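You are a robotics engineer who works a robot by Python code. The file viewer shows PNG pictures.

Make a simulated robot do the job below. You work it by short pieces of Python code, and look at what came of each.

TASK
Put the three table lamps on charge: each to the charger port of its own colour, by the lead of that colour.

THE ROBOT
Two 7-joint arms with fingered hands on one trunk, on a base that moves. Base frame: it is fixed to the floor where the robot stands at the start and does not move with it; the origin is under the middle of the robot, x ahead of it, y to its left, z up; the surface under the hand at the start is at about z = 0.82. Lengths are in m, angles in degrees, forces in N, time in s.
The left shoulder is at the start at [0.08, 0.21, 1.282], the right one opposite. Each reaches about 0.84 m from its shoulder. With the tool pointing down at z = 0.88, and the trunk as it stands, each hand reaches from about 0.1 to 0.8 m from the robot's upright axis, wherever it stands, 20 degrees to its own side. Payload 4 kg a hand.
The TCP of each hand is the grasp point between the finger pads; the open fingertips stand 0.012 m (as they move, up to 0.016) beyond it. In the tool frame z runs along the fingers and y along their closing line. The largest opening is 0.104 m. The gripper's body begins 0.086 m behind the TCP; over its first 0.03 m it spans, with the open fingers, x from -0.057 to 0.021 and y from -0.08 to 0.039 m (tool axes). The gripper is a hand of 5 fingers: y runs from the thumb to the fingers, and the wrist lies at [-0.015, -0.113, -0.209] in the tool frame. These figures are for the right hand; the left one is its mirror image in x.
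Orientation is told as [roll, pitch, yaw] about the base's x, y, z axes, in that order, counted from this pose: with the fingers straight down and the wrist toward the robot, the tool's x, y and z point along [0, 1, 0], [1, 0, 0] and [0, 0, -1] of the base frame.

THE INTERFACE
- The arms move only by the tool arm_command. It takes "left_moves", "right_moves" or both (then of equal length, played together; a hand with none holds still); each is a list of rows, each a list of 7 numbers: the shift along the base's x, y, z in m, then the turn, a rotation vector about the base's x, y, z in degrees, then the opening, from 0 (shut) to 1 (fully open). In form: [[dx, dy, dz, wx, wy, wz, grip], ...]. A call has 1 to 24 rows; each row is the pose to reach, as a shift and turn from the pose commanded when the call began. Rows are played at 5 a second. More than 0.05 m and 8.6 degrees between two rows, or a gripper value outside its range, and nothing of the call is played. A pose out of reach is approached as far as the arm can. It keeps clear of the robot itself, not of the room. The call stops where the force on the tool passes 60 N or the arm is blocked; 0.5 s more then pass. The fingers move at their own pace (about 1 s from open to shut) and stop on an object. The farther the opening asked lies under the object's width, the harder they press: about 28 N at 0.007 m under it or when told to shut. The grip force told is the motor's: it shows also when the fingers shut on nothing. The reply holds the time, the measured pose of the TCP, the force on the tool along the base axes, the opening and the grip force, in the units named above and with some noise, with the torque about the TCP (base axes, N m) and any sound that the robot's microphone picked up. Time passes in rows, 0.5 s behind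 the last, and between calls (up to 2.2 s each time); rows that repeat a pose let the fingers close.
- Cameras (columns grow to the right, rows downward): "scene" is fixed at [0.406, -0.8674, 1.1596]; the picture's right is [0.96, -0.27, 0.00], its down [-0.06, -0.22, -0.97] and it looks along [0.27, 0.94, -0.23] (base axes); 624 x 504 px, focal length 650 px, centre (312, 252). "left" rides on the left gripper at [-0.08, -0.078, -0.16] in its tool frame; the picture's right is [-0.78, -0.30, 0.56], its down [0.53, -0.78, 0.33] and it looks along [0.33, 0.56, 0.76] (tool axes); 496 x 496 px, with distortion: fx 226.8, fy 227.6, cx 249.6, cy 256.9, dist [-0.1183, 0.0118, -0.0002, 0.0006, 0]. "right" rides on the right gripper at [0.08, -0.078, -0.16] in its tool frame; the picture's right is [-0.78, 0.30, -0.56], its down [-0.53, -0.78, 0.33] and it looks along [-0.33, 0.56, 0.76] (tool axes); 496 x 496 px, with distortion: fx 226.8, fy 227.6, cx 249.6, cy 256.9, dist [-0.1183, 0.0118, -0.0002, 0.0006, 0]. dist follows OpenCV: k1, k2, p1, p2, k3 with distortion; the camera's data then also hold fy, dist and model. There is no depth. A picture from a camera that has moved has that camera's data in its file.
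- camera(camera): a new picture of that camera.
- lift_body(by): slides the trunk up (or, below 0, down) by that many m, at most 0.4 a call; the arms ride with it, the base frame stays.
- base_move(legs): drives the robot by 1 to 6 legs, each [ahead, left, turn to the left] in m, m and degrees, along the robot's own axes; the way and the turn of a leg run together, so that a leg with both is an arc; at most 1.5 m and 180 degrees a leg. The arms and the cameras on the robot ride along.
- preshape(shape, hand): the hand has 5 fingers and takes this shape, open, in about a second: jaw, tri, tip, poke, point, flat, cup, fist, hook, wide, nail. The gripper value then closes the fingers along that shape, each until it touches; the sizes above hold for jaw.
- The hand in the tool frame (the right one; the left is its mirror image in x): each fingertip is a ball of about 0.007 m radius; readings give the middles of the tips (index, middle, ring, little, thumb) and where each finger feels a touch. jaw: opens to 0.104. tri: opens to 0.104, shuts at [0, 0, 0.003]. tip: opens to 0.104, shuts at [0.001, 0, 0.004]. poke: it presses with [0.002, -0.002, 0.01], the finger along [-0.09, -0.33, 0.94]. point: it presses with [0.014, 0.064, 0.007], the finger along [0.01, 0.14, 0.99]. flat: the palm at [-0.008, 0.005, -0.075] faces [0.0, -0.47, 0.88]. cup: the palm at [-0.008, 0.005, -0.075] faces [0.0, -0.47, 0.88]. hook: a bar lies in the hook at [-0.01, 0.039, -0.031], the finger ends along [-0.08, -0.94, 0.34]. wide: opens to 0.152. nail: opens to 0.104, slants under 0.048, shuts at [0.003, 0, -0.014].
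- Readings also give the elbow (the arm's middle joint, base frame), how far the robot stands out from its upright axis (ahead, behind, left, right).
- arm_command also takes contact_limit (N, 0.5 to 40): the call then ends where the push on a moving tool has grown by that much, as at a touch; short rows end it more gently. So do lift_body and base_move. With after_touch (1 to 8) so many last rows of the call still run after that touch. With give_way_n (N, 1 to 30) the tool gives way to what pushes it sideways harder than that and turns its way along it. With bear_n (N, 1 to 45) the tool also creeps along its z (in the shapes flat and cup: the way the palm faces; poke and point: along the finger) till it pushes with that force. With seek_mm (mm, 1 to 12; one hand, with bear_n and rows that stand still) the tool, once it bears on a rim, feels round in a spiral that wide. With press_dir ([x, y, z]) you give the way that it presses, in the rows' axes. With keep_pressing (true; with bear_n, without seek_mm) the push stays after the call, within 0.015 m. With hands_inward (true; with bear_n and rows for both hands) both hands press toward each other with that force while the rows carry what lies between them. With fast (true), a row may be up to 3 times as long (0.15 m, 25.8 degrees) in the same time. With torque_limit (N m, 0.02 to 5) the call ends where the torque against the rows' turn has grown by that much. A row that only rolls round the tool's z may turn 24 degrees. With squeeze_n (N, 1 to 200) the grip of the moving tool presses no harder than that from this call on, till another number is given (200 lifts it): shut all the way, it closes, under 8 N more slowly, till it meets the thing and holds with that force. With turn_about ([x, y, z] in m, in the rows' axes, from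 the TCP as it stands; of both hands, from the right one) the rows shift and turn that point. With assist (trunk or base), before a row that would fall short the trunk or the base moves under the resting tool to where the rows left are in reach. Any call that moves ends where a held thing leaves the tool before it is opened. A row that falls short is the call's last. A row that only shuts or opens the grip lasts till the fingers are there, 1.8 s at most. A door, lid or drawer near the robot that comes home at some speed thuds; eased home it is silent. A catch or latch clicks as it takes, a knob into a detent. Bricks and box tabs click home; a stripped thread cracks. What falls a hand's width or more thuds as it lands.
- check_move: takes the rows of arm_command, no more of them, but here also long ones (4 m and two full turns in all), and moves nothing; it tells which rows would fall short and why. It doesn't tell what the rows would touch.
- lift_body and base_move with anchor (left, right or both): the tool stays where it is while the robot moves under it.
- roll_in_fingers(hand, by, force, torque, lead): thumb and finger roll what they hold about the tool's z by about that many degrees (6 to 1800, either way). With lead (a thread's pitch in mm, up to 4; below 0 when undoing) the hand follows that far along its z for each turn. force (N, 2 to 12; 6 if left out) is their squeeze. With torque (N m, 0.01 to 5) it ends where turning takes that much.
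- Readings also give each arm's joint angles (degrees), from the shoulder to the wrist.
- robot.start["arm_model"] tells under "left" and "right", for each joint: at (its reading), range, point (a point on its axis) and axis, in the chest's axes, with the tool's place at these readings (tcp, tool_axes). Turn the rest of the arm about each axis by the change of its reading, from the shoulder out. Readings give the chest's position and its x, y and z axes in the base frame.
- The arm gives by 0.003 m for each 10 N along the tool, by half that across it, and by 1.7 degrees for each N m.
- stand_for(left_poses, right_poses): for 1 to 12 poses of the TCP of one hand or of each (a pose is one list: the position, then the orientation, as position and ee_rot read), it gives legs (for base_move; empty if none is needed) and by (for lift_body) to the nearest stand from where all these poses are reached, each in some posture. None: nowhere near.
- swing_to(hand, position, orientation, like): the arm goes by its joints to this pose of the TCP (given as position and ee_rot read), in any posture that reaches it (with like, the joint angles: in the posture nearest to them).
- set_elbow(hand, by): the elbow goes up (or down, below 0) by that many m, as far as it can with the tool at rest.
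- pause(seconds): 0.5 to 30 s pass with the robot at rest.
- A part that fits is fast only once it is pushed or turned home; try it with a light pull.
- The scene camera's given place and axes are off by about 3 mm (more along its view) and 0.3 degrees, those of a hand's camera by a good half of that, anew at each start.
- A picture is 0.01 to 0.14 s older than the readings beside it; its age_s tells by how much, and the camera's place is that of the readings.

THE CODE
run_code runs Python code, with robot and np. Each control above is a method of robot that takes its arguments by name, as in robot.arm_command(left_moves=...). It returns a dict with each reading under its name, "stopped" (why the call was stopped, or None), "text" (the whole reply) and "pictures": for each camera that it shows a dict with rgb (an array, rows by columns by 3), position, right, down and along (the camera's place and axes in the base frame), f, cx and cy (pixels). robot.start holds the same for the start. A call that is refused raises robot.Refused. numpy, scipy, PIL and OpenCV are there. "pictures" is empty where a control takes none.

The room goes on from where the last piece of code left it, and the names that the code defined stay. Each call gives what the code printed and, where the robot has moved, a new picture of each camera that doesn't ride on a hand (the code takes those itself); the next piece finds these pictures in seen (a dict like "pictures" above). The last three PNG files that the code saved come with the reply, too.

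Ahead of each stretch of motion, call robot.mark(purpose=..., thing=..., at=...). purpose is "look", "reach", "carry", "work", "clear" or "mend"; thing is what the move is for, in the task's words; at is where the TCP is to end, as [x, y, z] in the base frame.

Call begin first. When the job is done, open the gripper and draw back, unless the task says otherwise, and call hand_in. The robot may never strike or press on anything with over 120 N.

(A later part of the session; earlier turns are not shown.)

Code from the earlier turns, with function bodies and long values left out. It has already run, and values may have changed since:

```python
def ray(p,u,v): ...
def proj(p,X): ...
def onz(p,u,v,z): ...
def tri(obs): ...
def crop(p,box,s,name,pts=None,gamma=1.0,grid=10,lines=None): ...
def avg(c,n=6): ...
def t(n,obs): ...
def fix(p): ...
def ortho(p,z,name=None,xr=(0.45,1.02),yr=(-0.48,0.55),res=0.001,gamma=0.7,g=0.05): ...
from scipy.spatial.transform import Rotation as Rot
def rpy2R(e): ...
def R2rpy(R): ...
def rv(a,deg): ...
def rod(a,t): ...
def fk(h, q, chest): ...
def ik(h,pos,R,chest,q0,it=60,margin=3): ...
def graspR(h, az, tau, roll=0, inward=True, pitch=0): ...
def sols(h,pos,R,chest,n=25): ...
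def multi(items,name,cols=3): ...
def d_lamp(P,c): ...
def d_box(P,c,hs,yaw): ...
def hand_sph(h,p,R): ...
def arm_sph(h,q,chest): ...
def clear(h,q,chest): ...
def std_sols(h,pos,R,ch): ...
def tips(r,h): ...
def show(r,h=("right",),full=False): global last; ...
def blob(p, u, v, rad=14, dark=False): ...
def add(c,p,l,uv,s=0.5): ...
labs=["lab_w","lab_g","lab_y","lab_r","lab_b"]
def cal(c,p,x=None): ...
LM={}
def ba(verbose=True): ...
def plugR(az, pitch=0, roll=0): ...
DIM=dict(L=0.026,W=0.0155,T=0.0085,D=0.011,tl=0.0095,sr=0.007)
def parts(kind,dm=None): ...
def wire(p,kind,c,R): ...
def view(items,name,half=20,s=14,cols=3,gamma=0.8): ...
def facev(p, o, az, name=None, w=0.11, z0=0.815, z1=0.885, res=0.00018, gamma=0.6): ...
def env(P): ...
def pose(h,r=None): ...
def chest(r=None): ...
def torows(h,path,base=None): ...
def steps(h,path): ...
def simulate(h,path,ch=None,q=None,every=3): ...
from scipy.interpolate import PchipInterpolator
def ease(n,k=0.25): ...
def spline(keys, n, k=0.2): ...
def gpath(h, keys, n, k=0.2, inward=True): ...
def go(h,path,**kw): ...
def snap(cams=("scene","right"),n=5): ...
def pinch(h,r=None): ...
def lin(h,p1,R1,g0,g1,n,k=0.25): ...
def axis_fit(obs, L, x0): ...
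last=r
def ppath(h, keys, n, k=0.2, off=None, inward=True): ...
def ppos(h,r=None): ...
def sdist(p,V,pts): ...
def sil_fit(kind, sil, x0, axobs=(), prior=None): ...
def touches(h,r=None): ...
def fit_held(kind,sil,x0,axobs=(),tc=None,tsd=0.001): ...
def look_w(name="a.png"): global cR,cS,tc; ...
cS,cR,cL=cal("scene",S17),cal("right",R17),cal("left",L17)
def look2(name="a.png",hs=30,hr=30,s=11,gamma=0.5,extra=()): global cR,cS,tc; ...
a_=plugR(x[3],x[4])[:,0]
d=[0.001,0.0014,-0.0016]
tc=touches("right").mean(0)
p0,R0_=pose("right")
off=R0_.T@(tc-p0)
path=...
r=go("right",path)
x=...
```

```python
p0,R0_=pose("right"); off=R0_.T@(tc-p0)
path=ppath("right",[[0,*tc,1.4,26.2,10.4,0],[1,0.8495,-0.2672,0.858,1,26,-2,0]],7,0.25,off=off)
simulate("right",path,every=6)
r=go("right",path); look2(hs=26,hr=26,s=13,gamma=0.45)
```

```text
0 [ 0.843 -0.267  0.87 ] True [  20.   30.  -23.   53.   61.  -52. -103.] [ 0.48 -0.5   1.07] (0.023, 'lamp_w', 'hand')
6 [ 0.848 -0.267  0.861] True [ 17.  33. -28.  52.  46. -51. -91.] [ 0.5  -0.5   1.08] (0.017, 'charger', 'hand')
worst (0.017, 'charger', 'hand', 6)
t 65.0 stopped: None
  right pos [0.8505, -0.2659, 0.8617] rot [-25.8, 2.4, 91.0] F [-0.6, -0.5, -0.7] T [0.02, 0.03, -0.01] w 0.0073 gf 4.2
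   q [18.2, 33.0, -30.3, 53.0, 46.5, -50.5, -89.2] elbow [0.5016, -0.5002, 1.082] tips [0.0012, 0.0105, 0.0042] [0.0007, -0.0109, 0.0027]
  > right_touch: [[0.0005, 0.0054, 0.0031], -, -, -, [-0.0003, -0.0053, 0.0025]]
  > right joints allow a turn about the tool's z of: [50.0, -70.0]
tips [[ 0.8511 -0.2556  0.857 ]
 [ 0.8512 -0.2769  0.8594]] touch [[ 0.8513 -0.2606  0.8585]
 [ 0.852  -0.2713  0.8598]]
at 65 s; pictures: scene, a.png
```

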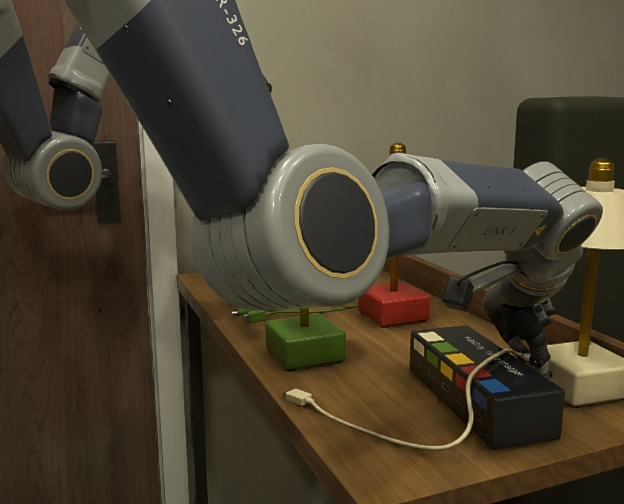

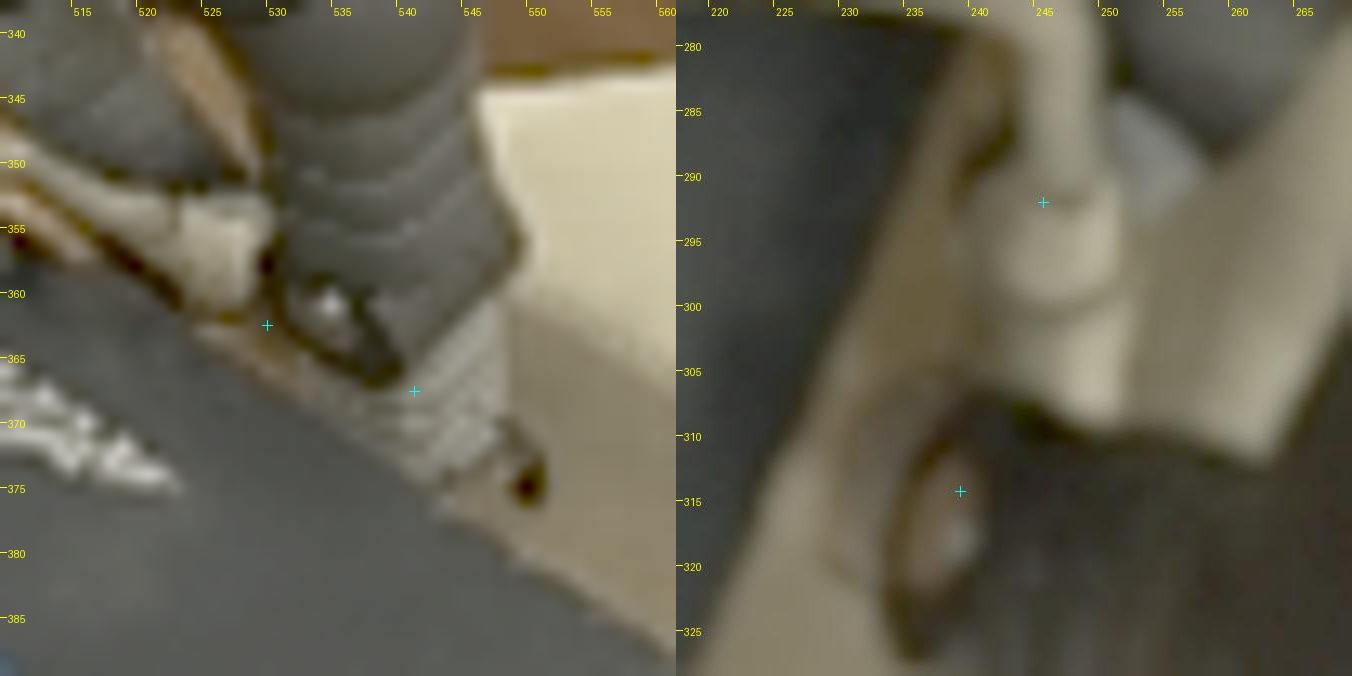

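```python
x=fit_held("round",[(cR,0,[(239.5,296),(240.5,303),(252,296),(252,306)])],x,[(cS,-0.013,527,357.3),(cR,-0.013,246,296),(cS,-0.02,522.3,354.5),(cR,-0.02,246.5,291.5)]+[(cS,0.021,548.5,372)]*2,tc)
view([(p,x[:3],wire(p,"round",x[:3],plugR(x[3],x[4]))) for p in (cS,cR)],"b.png",half=22,s=14,cols=2,gamma=0.5)
print(tc,LM["sock_w"])
```

```text
fit [  0.8511  -0.266    0.8608  -4.1714 -32.1484] res 1.76 sd [0.0007 0.0007 0.0006 1.6545 0.8651] tip [ 0.8688 -0.2673  0.8496] ('pinch in plug', array([ 1.3,  0.1, -1.2]))
[ 0.8516 -0.2659  0.8591] [ 0.8708 -0.2672  0.8452]
at 65 s; pictures: b.png
```

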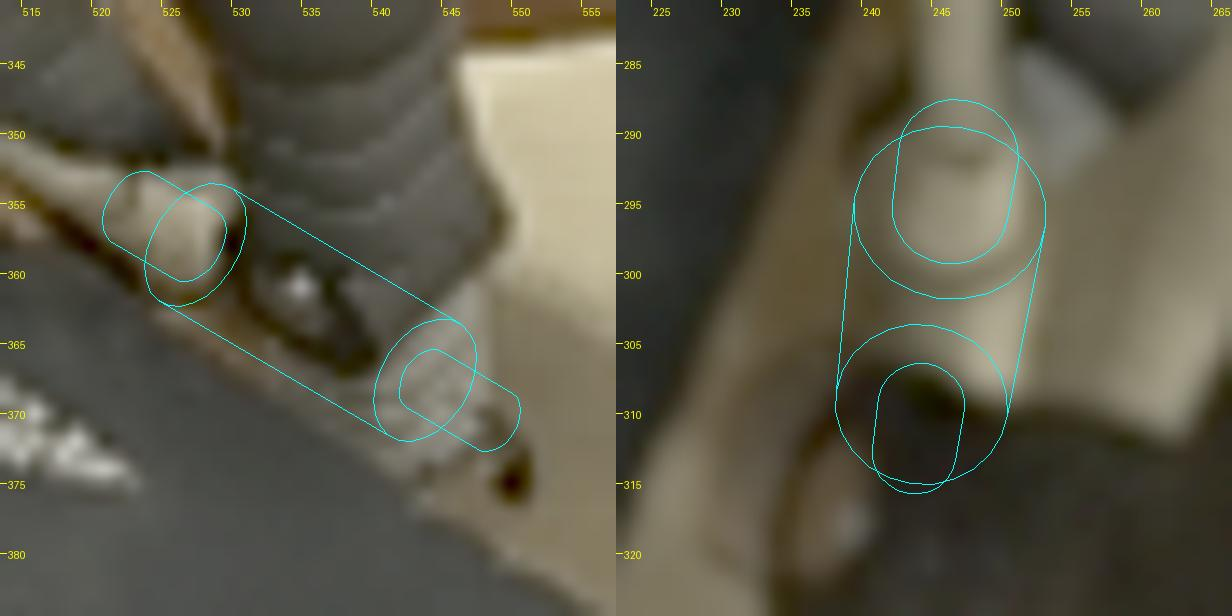

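```python
robot.mark(purpose="work",thing="round plug of the white lead into the white lamp",at=[0.857,-0.267,0.848])
def nudge(d,g=0,n=3,h="right",w=(0,0,0),**kw):
    rows=[[*(np.array(d)*s/1000),*(np.array(w)*s),g] for s in np.arange(1,n+1)/n]
    r=robot.arm_command(**{h+"_moves":[[float(v) for v in row] for row in rows]},**kw); show(r,(h,)); return r
def look_s():
    global cS,cR,tc
    S,R=snap(("scene","right"),8);cS,cR=cal("scene",S),cal("right",R)
    tp=tips(last,"right");tcs=touches("right");print("tips",tp[[0,4]],"touch",tcs); tc=tcs.mean(0) if len(tcs) else ppos("right")
    multi([(cS,(515,342,563,386),15,dict(gamma=0.5)),(cR,(222,278,270,322),15,dict(gamma=0.5))],"a.png",2)
r=nudge([2,-0.5,-2]); look_s()
```

```text
t 66.2 stopped: None
  right pos [0.8504, -0.2659, 0.8594] rot [-25.8, 2.4, 91.0] F [-3.7, 0.6, 1.3] T [-0.01, -0.01, -0.01] w 0.0058 gf 6.8
   q [18.0, 33.4, -30.2, 52.1, 47.2, -50.3, -89.8] elbow [0.4972, -0.5015, 1.0828] tips [0.0012, 0.009, 0.0042] [0.0016, -0.0123, 0.0026]
  > right_touch: [[-0.0005, 0.0049, 0.0041], -, -, -, [0.0, -0.0064, 0.0023]]
  > right joints allow a turn about the tool's z of: [50.0, -60.0]
tips [[ 0.851  -0.2571  0.8547]
 [ 0.8503 -0.2783  0.8569]] touch [[ 0.8526 -0.2611  0.8557]
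 [ 0.8515 -0.2724  0.8576]]
at 66 s; pictures: scene, a.png
```

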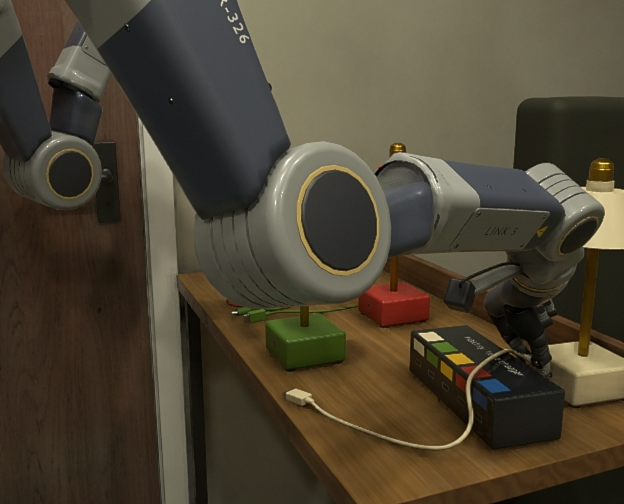

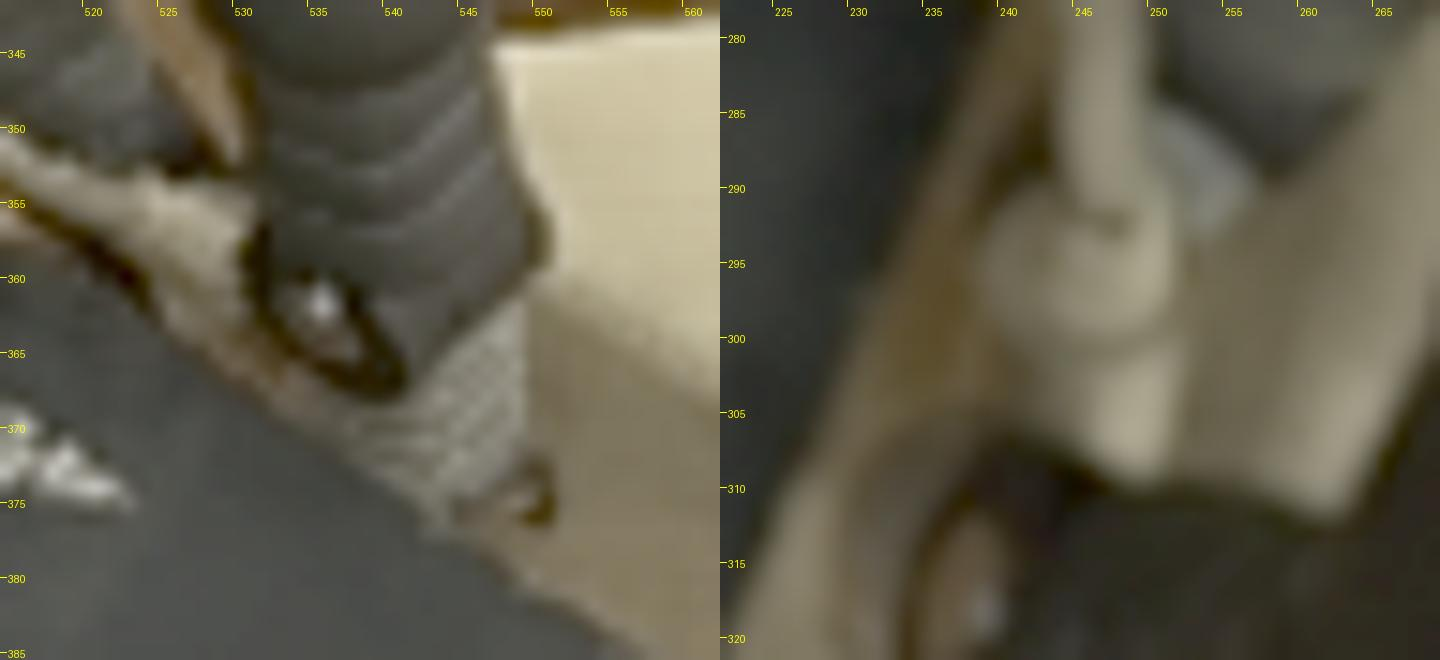

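```python
r=nudge([-2.0,0,-3.5],n=5); look_s()
```

```text
t 67.5 stopped: None
  right pos [0.8493, -0.2658, 0.8574] rot [-25.9, 2.4, 90.9] F [-0.9, 0.6, 2.5] T [-0.02, -0.04, -0.02] w 0.0073 gf 8.1
   q [18.0, 33.0, -30.2, 52.2, 47.0, -49.9, -89.9] elbow [0.4989, -0.5001, 1.0807] tips [0.0012, 0.009, 0.0042] [0.0014, -0.0114, 0.0032]
  > right_touch: [[0.0002, 0.006, 0.0032], -, -, -, [-0.0007, -0.0062, 0.0018]]
  > right joints allow a turn about the tool's z of: [50.0, -60.0]
tips [[ 0.8499 -0.257   0.8527]
 [ 0.8496 -0.2773  0.8544]] touch [[ 0.8504 -0.2599  0.8542]
 [ 0.8508 -0.272   0.8563]]
at 67 s; pictures: scene, a.png
```

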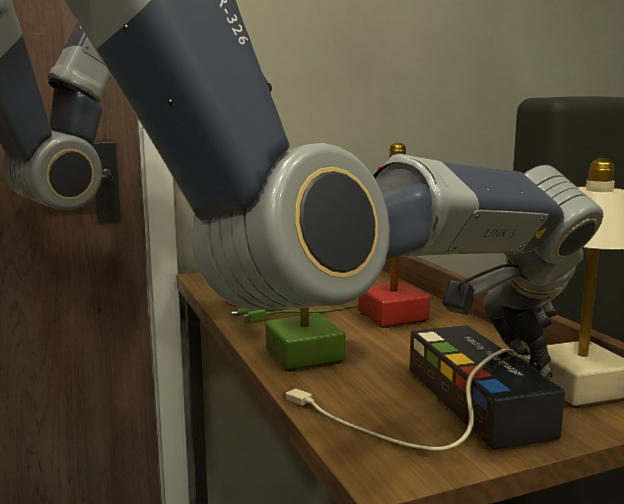

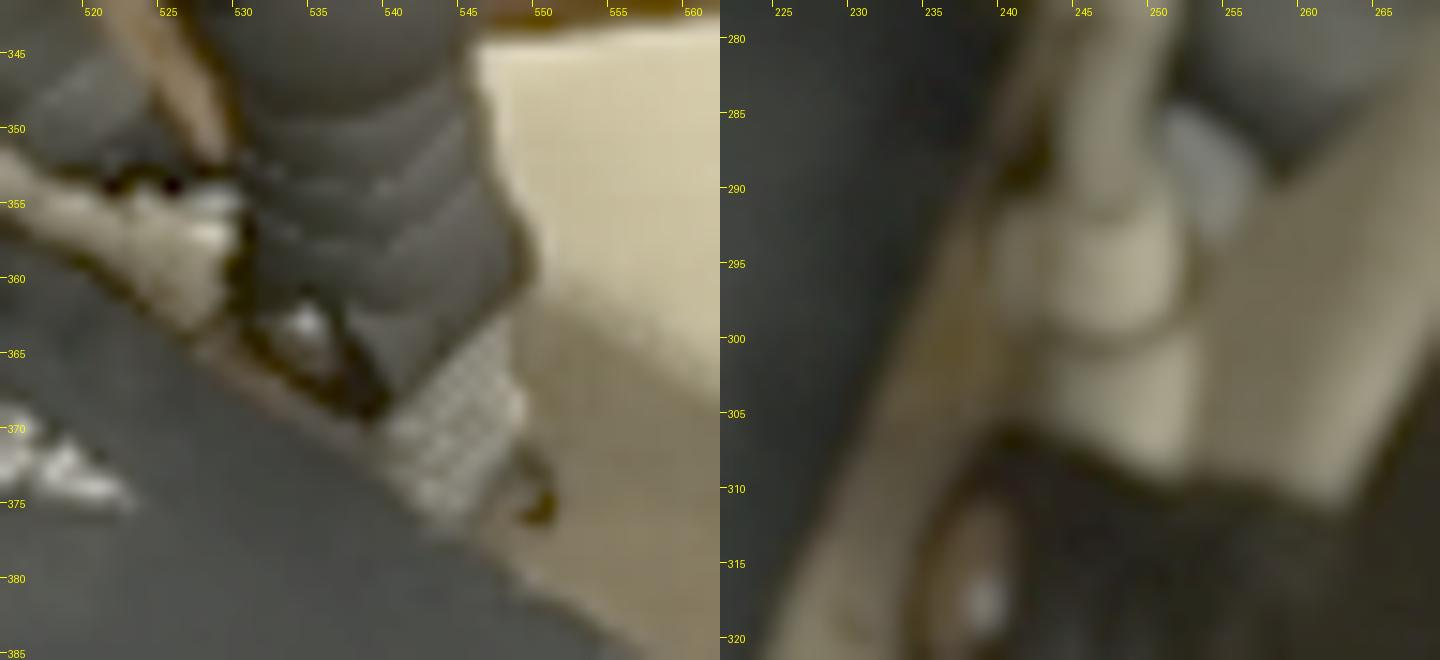

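```python
r=robot.pause(seconds=1); show(r); look_s()
x=fit_held("round",[(cR,0,[(239.8,296),(253,296),(252.5,306)])],x,[(cS,-0.013,527.5,359.5),(cR,-0.013,246.7,296),(cS,-0.02,522.7,357),(cR,-0.02,247,291.5)]+[(cS,0.021,549.7,374)]*2,tc)
```

```text
t 68.5 stopped: None
  right pos [0.8493, -0.2659, 0.8575] rot [-25.9, 2.4, 90.9] F [-1.6, 0.5, 2.4] T [0.01, -0.02, 0.0] w 0.0072 gf 7.9
   q [18.0, 33.0, -30.2, 52.2, 47.0, -49.9, -89.9] elbow [0.4989, -0.5001, 1.0807] tips [0.0012, 0.009, 0.0042] [0.0014, -0.0114, 0.0032]
  > right_touch: [[0.0001, 0.0054, 0.003], -, -, -, [0.0003, -0.006, 0.0019]]
tips [[ 0.8499 -0.2571  0.8528]
 [ 0.8496 -0.2774  0.8545]] touch [[ 0.8504 -0.2606  0.8545]
 [ 0.85   -0.272   0.8559]]
fit [  0.8508  -0.2677   0.8581  -5.7302 -32.2055] res 1.4 sd [0.0007 0.0007 0.0006 1.7329 0.9045] tip [ 0.8685 -0.2695  0.8469] ('pinch in plug', array([ 0.9,  1.4, -2.8]))
at 68 s; pictures: scene, a.png
```

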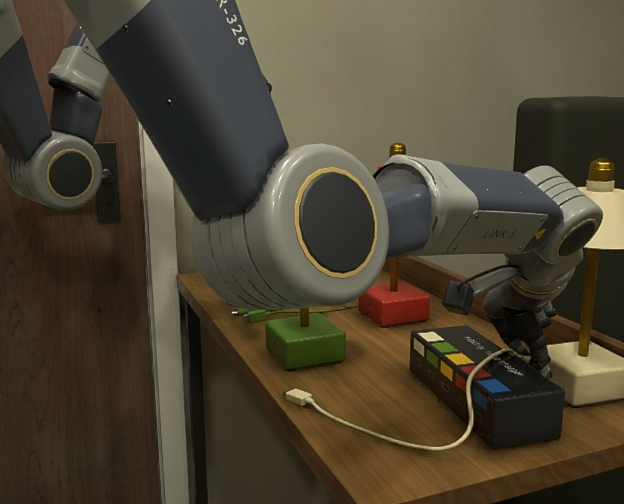

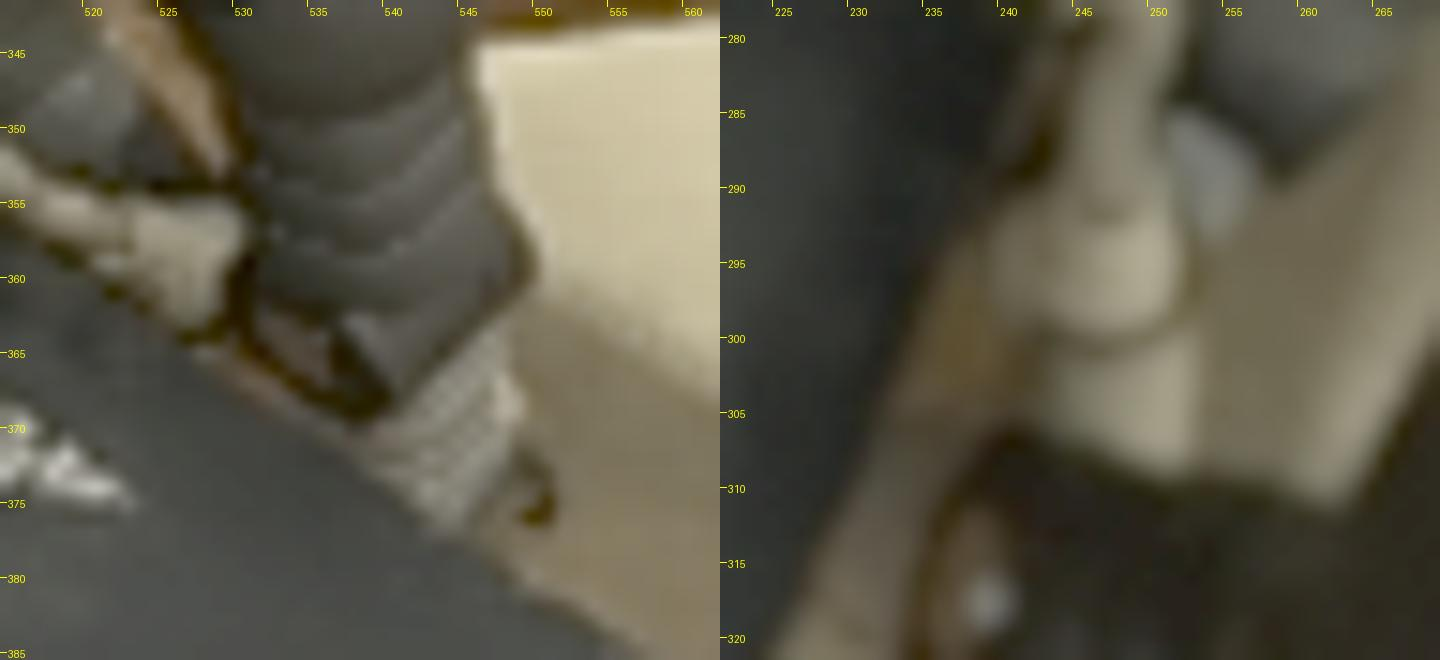

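```python
robot.mark(purpose="mend",thing="round plug of the white lead, laid on the charger to make room",at=[0.795,-0.305,0.89])
p0,R0_=pose("right"); off=np.array([0.001,0.0,0.0025]); pp=p0+R0_@off
path=ppath("right",[[0,*pp,0.9,25.9,-2.4,0],[0.2,0.843,-0.267,0.866,1,27,-2,0],[0.6,0.822,-0.285,0.897,1,40,0,0],[1,0.797,-0.305,0.890,1,48,0,0]],12,0.25,off=off)
print(steps("right",path));simulate("right",path,every=4)
r=go("right",path); look2(hs=40,hr=40,s=8,gamma=0.7)
```

```text
[0.0131 4.3232]
0 [ 0.848 -0.266  0.859] True [ 18.  33. -30.  52.  47. -50. -90.] [ 0.5  -0.5   1.08] (0.015, 'charger', 'hand')
4 [ 0.833 -0.274  0.887] True [ 23.  25. -31.  66.  43. -50. -91.] [ 0.46 -0.51  1.06] (0.028, 'lamp_w', 'hand')
8 [ 0.808 -0.296  0.898] True [  30.   11.  -31.   79.   42.  -43. -105.] [ 0.39 -0.51  1.04] (0.042, 'charger', 'hand')
11 [ 0.796 -0.305  0.892] True [  32.    6.  -30.   81.   45.  -41. -113.] [ 0.36 -0.5   1.04] (0.034, 'charger', 'hand')
worst (0.015, 'charger', 'hand', 0)
t 71.2 stopped: None
  right pos [0.7962, -0.3051, 0.8906] rot [-47.8, 0.1, 91.1] F [-0.3, 0.4, -0.9] T [0.02, 0.01, 0.0] w 0.0068 gf 3.7
   q [31.8, 6.0, -29.4, 81.2, 44.7, -41.1, -113.5] elbow [0.3621, -0.502, 1.043] tips [0.0004, 0.0103, 0.0045] [0.0006, -0.0121, 0.0036]
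  > right_touch: [[-0.0003, 0.0043, 0.0031], -, -, -, [0.0002, -0.0054, 0.0019]]
  > right joints allow a turn about the tool's z of: [40.0, -220.0]
tips [[ 0.7991 -0.2947  0.8873]
 [ 0.7987 -0.3172  0.8878]] touch [[ 0.7986 -0.3008  0.8887]
 [ 0.7976 -0.3105  0.8892]]
at 71 s; pictures: scene, a.png
```

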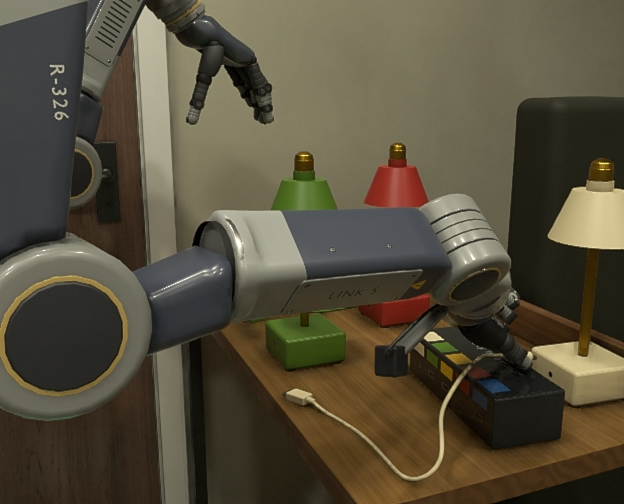

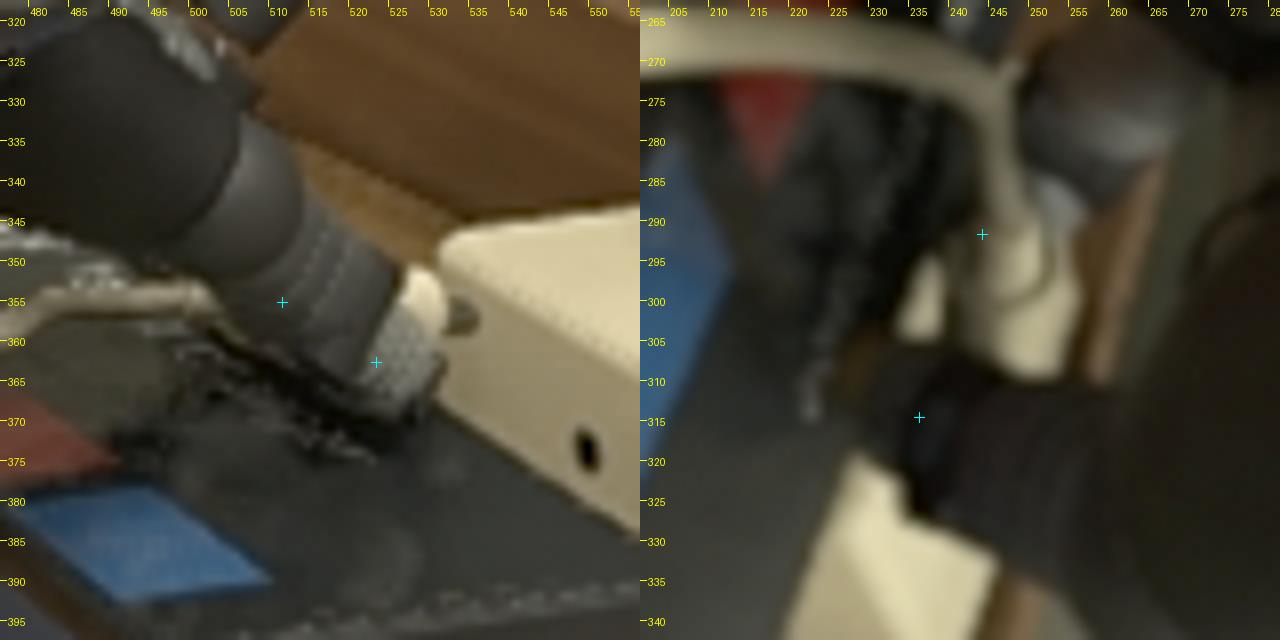

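```python
r=robot.arm_command(right_moves=[[0,0,-0.0025,0,0,0,0],[0,0,-0.0025,0,0,0,0.2],[0,0,-0.002,0,0,0,0.3]]); show(r)
p0,_=pose("right")
robot.mark(purpose="reach",thing="charger, to make room in front of the white lamp",at=[0.776,-0.262,0.868])
path=gpath("right",[[0,*p0,1,48,0,0.3],[0.25,0.786,-0.30,0.925,-12,34,0,0.45],[0.7,0.777,-0.272,0.925,-66,7,0,1],[1,0.7755,-0.262,0.893,-90.4,0,0,1]],20,0.2)
print(steps("right",path));simulate("right",path,every=4)
c=robot.check_move(right_moves=torows("right",path))["text"];print(c)
```

```text
t 73.2 stopped: None
  right pos [0.7968, -0.3055, 0.8888] rot [-47.8, 0.1, 91.1] F [-0.2, -0.7, 0.0] T [0.01, 0.01, 0.0] w 0.0305 gf 0.0
   q [31.8, 6.1, -29.4, 80.7, 45.1, -40.8, -113.9] elbow [0.363, -0.5005, 1.0423] tips [0.0003, 0.0226, 0.0035] [-0.0002, -0.0235, 0.0036]
  > right joints allow a turn about the tool's z of: [40.0, -220.0]
[0.0099 9.2509]
0 [ 0.796 -0.305  0.892] True [  31.    7.  -30.   81.   44.  -41. -111.] [ 0.36 -0.5   1.04] (0.034, 'charger', 'hand')
4 [ 0.788 -0.302  0.923] True [ 27.  10. -30.  88.  27. -51. -80.] [ 0.38 -0.5   1.04] (0.059, 'lamp_w', 'hand')
8 [ 0.781 -0.289  0.925] True [ 17.  16. -29.  87.   9. -59. -35.] [ 0.42 -0.5   1.05] (0.041, 'lamp_w', 'hand')
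12 [ 0.777 -0.273  0.925] True [  7.  20. -25.  83.  -5. -66.   9.] [ 0.44 -0.48  1.05] (0.04, 'lamp_w', 'hand')
16 [ 0.776 -0.264  0.906] True [  2.  20. -23.  79. -14. -68.  36.] [ 0.44 -0.47  1.05] (0.054, 'lamp_w', 'hand')
19 [ 0.776 -0.262  0.893] True [ -0.  21. -22.  76. -17. -67.  44.] [ 0.44 -0.47  1.05] (0.058, 'charger', 'hand')
worst (0.034, 'charger', 'hand', 0)
every row is in reach
right fingertips at the last pose, as now bent (base frame): [[0.797, -0.262, 0.889], [0.771, -0.271, 0.939], [0.767, -0.287, 0.949], [0.766, -0.299, 0.955], [0.751, -0.262, 0.889]]
at 73 s; pictures: scene
```

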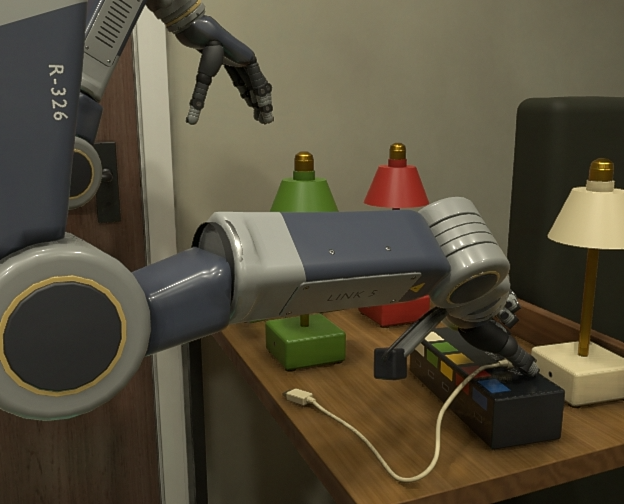

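```python
path=gpath("right",[[0,*p0,1,48,0,0.3],[0.22,0.786,-0.30,0.925,-12,34,0,0.45],[0.65,0.777,-0.270,0.925,-70,6,0,1],[0.85,0.7757,-0.262,0.895,-89,0,0,1],[1,0.7757,-0.262,0.868,-90.4,0,0,0.95]],24,0.15)
print(steps("right",path))
r=go("right",path); print(tips(r,"right"))
S,R=snap();cS,cR=cal("scene",S),cal("right",R)
multi([(cS,(410,290,580,440),4,dict(gamma=0.6)),(cR,(130,200,330,420),3,dict(gamma=0.6,grid=20))],"a.png",2)
```

```text
[0.0097 8.1426]
t 78.3 stopped: None
  right pos [0.7758, -0.2619, 0.8685] rot [-0.1, -0.1, -0.7] F [-1.2, 0.1, -0.4] T [-0.03, 0.06, -0.01] w 0.0926 gf 0.1
   q [-1.4, 19.4, -21.2, 72.7, -19.2, -63.4, 46.3] elbow [0.4301, -0.4668, 1.0539] tips [-0.0002, 0.0563, 0.0025] [0.0002, -0.0573, 0.0016]
  > right joints allow a turn about the tool's z of: [90.0, -130.0]
[[ 0.8321 -0.2628  0.8661]
 [ 0.7719 -0.2704  0.916 ]
 [ 0.7678 -0.2873  0.9244]
 [ 0.7667 -0.2985  0.9301]
 [ 0.7185 -0.261   0.8668]]
at 80 s; pictures: scene, a.png
```

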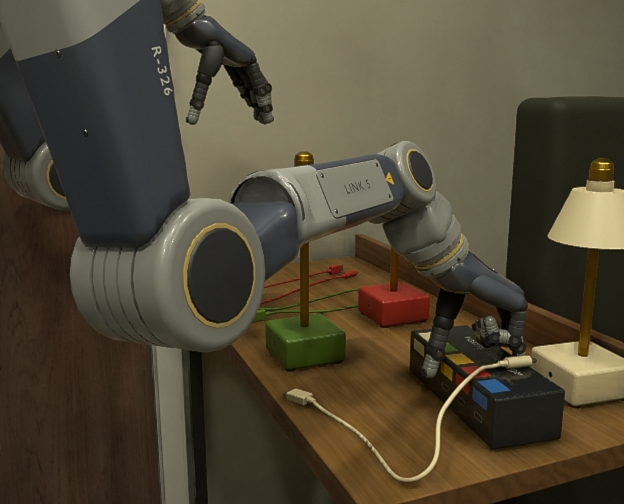

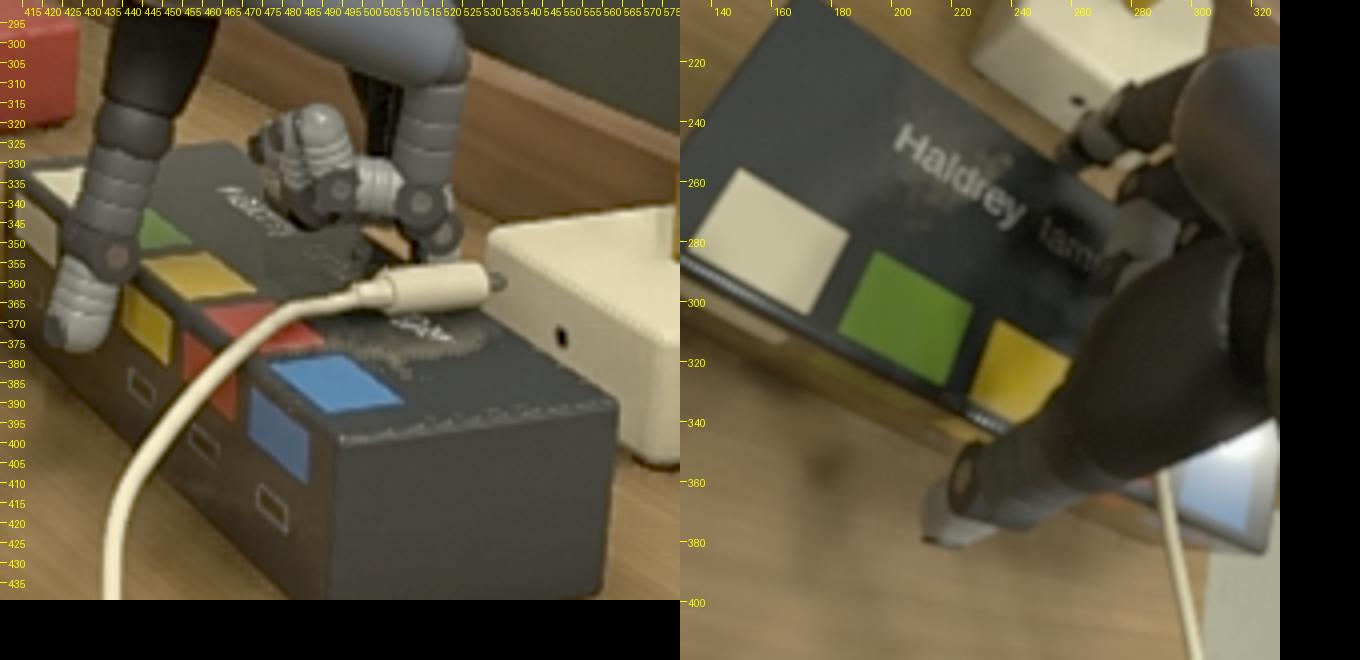

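```python
robot.mark(purpose="work",thing="charger, slid a little to make room for the white lamp's plug",at=[0.736,-0.263,0.868])
r=robot.arm_command(right_moves=[[0,-0.001,0,0,0,0,0.8],[0,-0.001,0,0,0,0,0.66]],squeeze_n=20); show(r)
r=nudge([-15,0,0],g=0.66,n=4,contact_limit=16)
S,R=snap();cS,cR=cal("scene",S),cal("right",R)
print(blob(S,*proj(cS,LM["lab_b"]+[-0.007,0,0])[0],18),proj(cS,LM["lab_b"]))
```

```text
t 82.0 stopped: None
  right pos [0.7772, -0.2631, 0.8691] rot [-0.1, -0.2, -0.7] F [2.6, -0.5, 0.1] T [0.0, -0.05, 0.0] w 0.0828 gf 19.5
   q [-1.3, 19.3, -21.1, 73.0, -19.2, -63.4, 46.1] elbow [0.429, -0.4691, 1.0543] tips [-0.0001, 0.0438, 0.0042] [0.0015, -0.0438, 0.0037]
  > right_touch: [[-0.0001, 0.0412, 0.0054], -, -, -, [0.0007, -0.039, 0.0019]]
  > right joints allow a turn about the tool's z of: [90.0, -130.0]
t 83.2 stopped: None
  right pos [0.7629, -0.2631, 0.8667] rot [0.0, -0.3, -0.7] F [8.1, -0.8, 0.1] T [-0.03, 0.01, -0.01] w 0.0816 gf 20.2
   q [-1.6, 17.0, -21.4, 75.8, -20.3, -64.2, 46.9] elbow [0.4197, -0.4719, 1.049] tips [0.0006, 0.0475, 0.0038] [0.0006, -0.0423, 0.0036]
  > right_touch: [[-0.0002, 0.0433, 0.0037], -, -, -, [0.0002, -0.0371, 0.0043]]
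  > right joints allow a turn about the tool's z of: [100.0, -140.0]
(np.float64(484.3734011256076), np.float64(386.92219877206446)) [[493.4486 385.3891]]
at 83 s; pictures: scene
```

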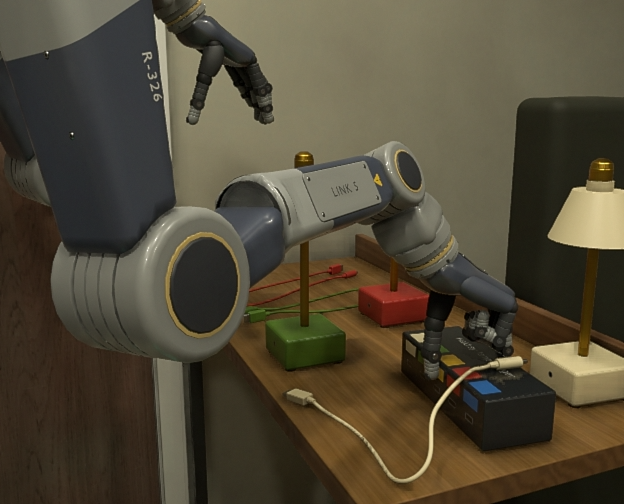

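```python
r=nudge([-30,0,0.5],g=0.66,n=5,contact_limit=14)
LAB0={l:LM[l].copy() for l in labs}
def charger_now(cS,guess,which=labs):
    P_=[];Q=[]
    for l in which:
        uv=blob(cS,*proj(cS,LAB0[l]+guess)[0],18); P_.append(onz(cS,*uv,LAB0[l][2])[:2]);Q.append(LAB0[l][:2])
    P_,Q=np.array(P_),np.array(Q); print("shifts mm",((P_-Q)*1000).round(1).tolist()); return P_,Q
S,R=snap();cS,cR=cal("scene",S),cal("right",R)
multi([(cS,(360,290,580,490),4,dict(gamma=0.6,grid=20,pts=proj(cS,[LAB0[l]+[-0.04,0,0] for l in labs])))],"a.png",2)
```

```text
t 84.9 stopped: None
  right pos [0.7319, -0.2646, 0.8683] rot [-0.1, -0.3, -0.6] F [6.5, -0.4, 0.6] T [-0.03, 0.04, 0.03] w 0.0818 gf 19.6
   q [-2.6, 12.2, -22.1, 81.3, -22.6, -66.1, 48.4] elbow [0.3971, -0.4756, 1.0415] tips [0.0005, 0.0478, 0.0039] [0.0006, -0.0423, 0.0036]
  > right_touch: [[0.0005, 0.0423, 0.0037], -, -, -, [0.0003, -0.0379, 0.0045]]
  > right joints allow a turn about the tool's z of: [120.0, -170.0]
at 85 s; pictures: scene, a.png
```

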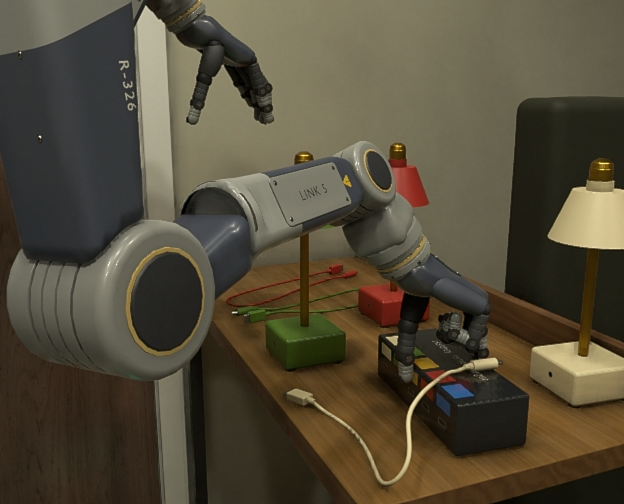

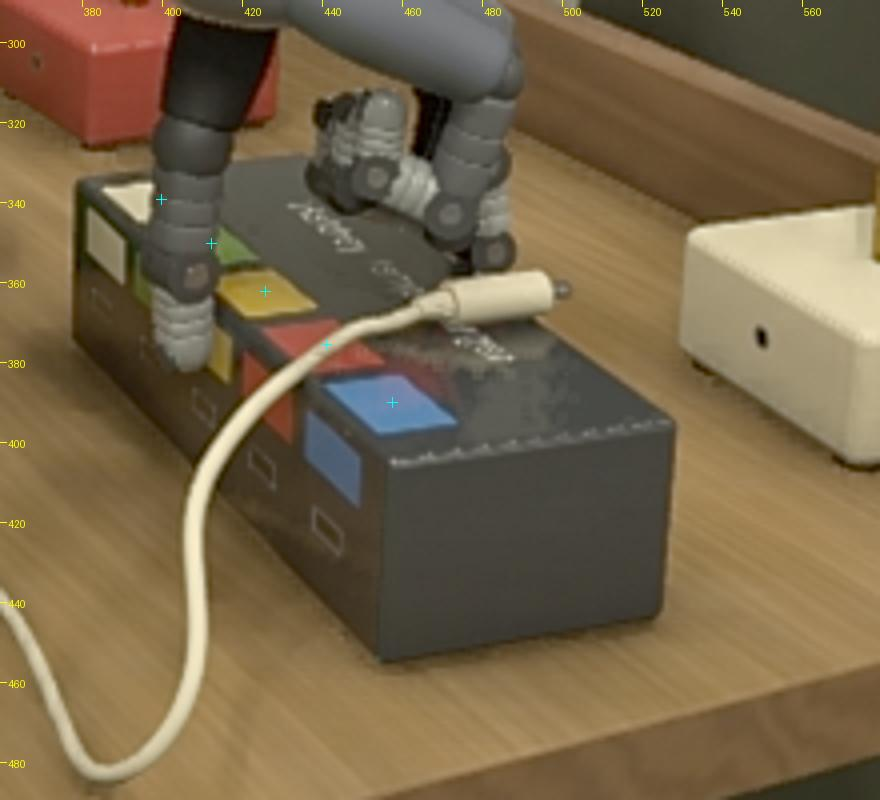

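```python
charger_now(cS,np.array([-0.04,0,0]),["lab_y","lab_b"])
multi([(cS,(455,345,510,380),20,dict(gamma=0.7))],"b.png",1)
print(onz(cS,473,364.5,0.8825),onz(cS,496,362.2,0.8825),onz(cS,501.5,361.7,0.8825))
```

```text
shifts mm [[-41.4, -0.7], [-40.9, -1.0]]
[ 0.752  -0.2956  0.8825] [ 0.7788 -0.2968  0.8825] [ 0.7853 -0.2973  0.8825]
at 85 s; pictures: b.png
```

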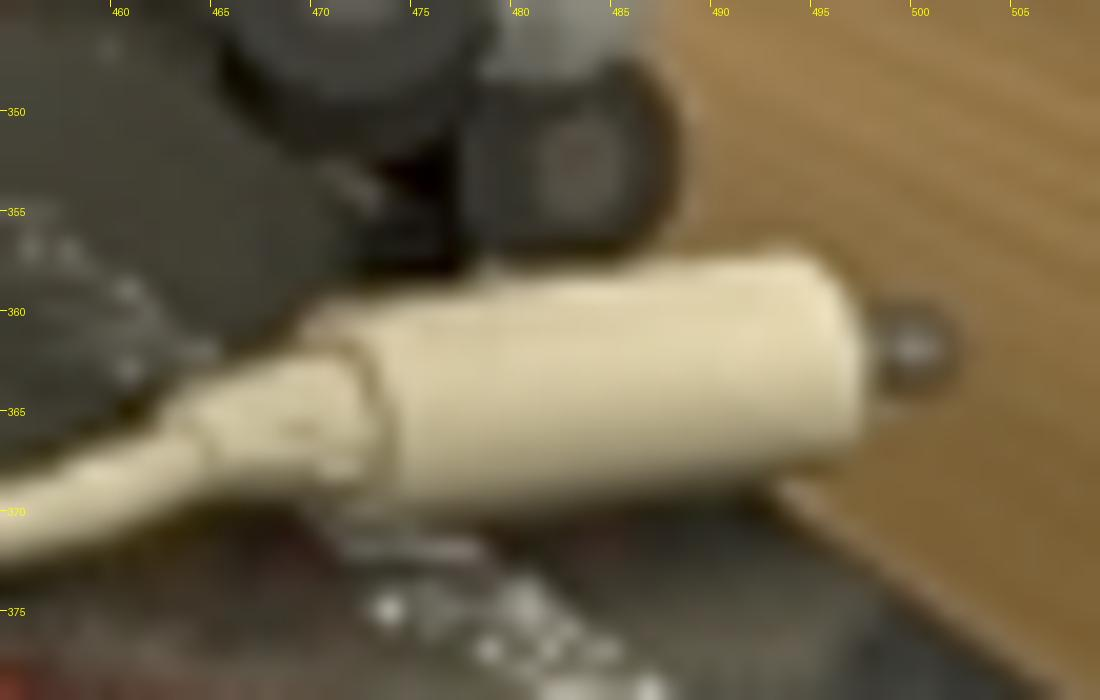

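```python
DIM.update(L=0.027,D=0.0113,tl=0.008)
xp=np.array([0.7642,-0.297,0.8826])
robot.mark(purpose="reach",thing="round plug of the white lead",at=[0.763,-0.297,0.887])
r=robot.arm_command(right_moves=[[0.003,0,0,0,0,0,0.85],[0.003,0,0.004,0,0,0,0.97]]); show(r)
off=np.array([0.001,0.0,0.003]); p0,R0_=pose("right"); pp=p0+R0_@off
path=ppath("right",[[0,*pp,-90.6,0,0,0.97],[0.25,0.738,-0.268,0.908,-78,2,0,0.9],[0.7,0.755,-0.292,0.915,-22,19,0,0.4],[1,*(xp+[0,0,0.012]),-2,27,0,0.24]],20,0.18,off=off)
print(steps("right",path));simulate("right",path,every=6)
r=go("right",path); look2(gamma=0.7)
```

```text
t 85.8 stopped: None
  right pos [0.7317, -0.2638, 0.873] rot [-0.2, -0.1, -0.5] F [0.2, 0.5, 0.0] T [0.01, -0.01, -0.01] w 0.0972 gf 0.1
   q [-2.6, 12.6, -22.1, 81.6, -22.1, -66.8, 48.0] elbow [0.3966, -0.4815, 1.046] tips [0.0005, 0.0557, 0.0039] [0.0003, -0.0519, 0.0042]
  > right joints allow a turn about the tool's z of: [120.0, -170.0]
[0.01  9.115]
0 [ 0.732 -0.264  0.876] True [ -2.  13. -22.  81. -21. -67.  47.] [ 0.4  -0.48  1.05] (0.037, 'lamp_g', 'hand')
6 [ 0.741 -0.272  0.913] True [  4.  13. -22.  88. -10. -67.  18.] [ 0.4  -0.48  1.05] (0.071, 'lamp_g', 'hand')
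12 [ 0.754 -0.291  0.918] True [ 17.  13. -23.  89.  19. -62. -50.] [ 0.4  -0.5   1.05] (0.066, 'lamp_w', 'hand')
18 [ 0.763 -0.297  0.899] True [ 23.  13. -23.  83.  35. -61. -85.] [ 0.4  -0.5   1.05] (0.056, 'charger', 'hand')
19 [ 0.764 -0.297  0.898] True [ 23.  13. -23.  83.  35. -61. -86.] [ 0.4  -0.5   1.05] (0.054, 'charger', 'hand')
worst (0.037, 'lamp_g', 'hand', 0)
Traceback (most recent call last):
  File "code66", line 9, in <module>
    r=go("right",path); look2(gamma=0.7)
  File "code17", line 3, in go
    r=robot.arm_command(**{h+"_moves":torows(h,path)},**kw); show(r,(h,)); return r
Refused: row 10 steps farther than a row can; nothing moved
at 86 s; pictures: scene
```

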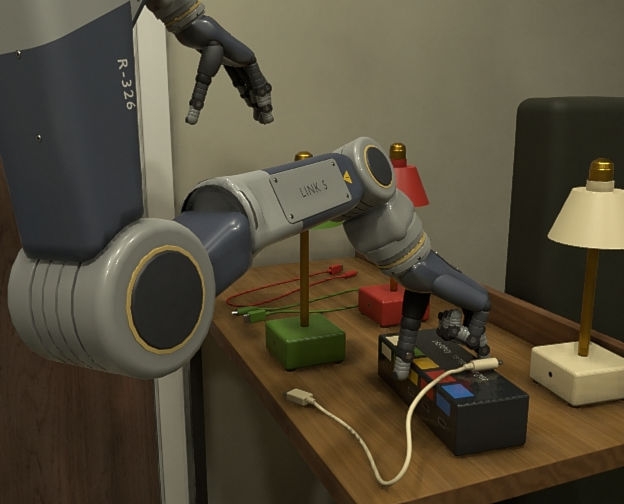

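```python
def resample(h,dense,dp=0.03,da=7.5,k=0.15,nmin=3):
    p,R=pose(h); c=[]
    for p2,R2_,g in dense:
        c.append(np.hypot(np.linalg.norm(p2-p)/dp,np.degrees(Rot.from_matrix(R2_@R.T).magnitude())/da)+1e-6); p,R=p2,R2_
    c=np.cumsum(c); n=max(nmin,int(np.ceil(c[-1]*(1+k*1.1))))
    return [dense[min(int(np.searchsorted(c,s*c[-1]-1e-9)),len(dense)-1)] for s in ease(n,k)]
def P_(h,keys,off=None,inward=True,**kw):
    off=np.zeros(3) if off is None else off
    K=np.array(keys,float); V=PchipInterpolator(K[:,0],K[:,1:])(np.linspace(0,K[-1,0],401)[1:])
    dense=[]
    for v in V:
        R=graspR(h,v[3],v[4],v[5],inward,v[7] if len(v)>7 else 0); dense.append((v[:3]-R@off,R,v[6]))
    path=resample(h,dense,**kw); print("rows",len(path),"max step",steps(h,path)); return path
path=P_("right",[[0,*pp,-90.6,0,0,0.97],[0.25,0.738,-0.268,0.908,-78,2,0,0.9],[0.7,0.755,-0.292,0.915,-22,19,0,0.4],[1,*(xp+[0,0,0.012]),-2,27,0,0.24]],off,dp=0.02)
r=go("right",path); look2(gamma=0.7)
```

```text
rows 17 max step [0.014  7.0972]
t 89.7 stopped: None
  right pos [0.7639, -0.2957, 0.897] rot [-27.1, -0.2, 87.8] F [-0.1, -0.9, -0.3] T [-0.03, 0.0, 0.05] w 0.0242 gf 0.0
   q [24.5, 12.4, -25.0, 83.6, 35.4, -60.5, -85.4] elbow [0.3959, -0.5045, 1.0447] tips [0.0005, 0.0179, 0.0045] [0.001, -0.0187, 0.0028]
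  > right joints allow a turn about the tool's z of: [50.0, -190.0]
tips [[ 0.7662 -0.2779  0.8928]
 [ 0.7636 -0.3144  0.894 ]] touch []
at 90 s; pictures: scene, a.png
```

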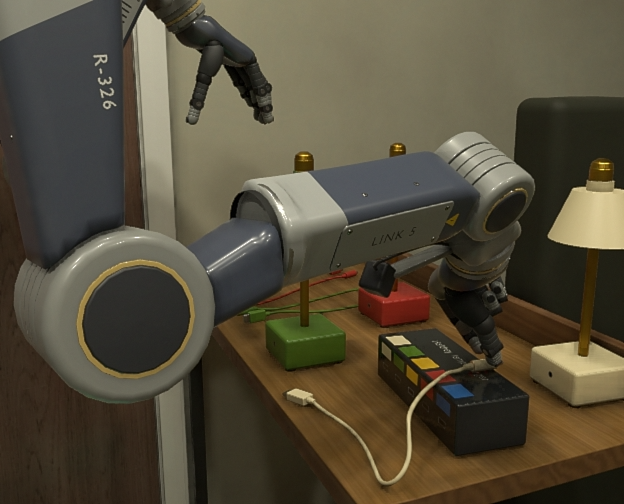

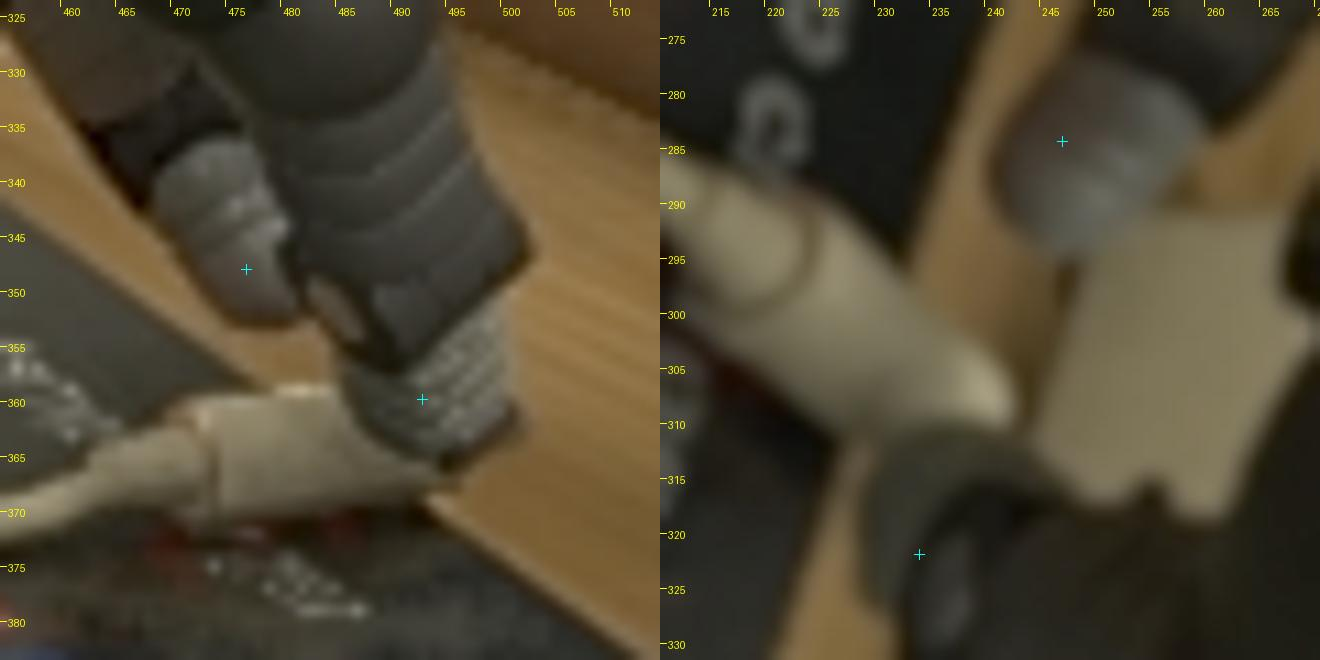

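```python
x=fit_held("round",[(cS,0,[(473,359.5),(483,358.5),(474,370.3),(490,369)]),(cR,0,[(226,290),(240,302),(243,308),(213,302),(226,311)])],[*xp,-2,0],[(cS,-0.0135,471.7,365.2),(cS,0.0135,495,362.2),(cS,0.021,501,361.7),(cR,-0.0135,218.5,294.5)])
view([(p,x[:3],wire(p,"round",x[:3],plugR(x[3],x[4]))) for p in (cS,cR)],"b.png",half=24,s=13,cols=2,gamma=0.7)
```

```text
fit [ 0.7616 -0.2991  0.8835  0.0007  2.8569] res 2.16 sd [0.0005 0.0004 0.0004 1.5346 1.3856] tip [ 0.7831 -0.2991  0.8846]
at 90 s; pictures: b.png
```

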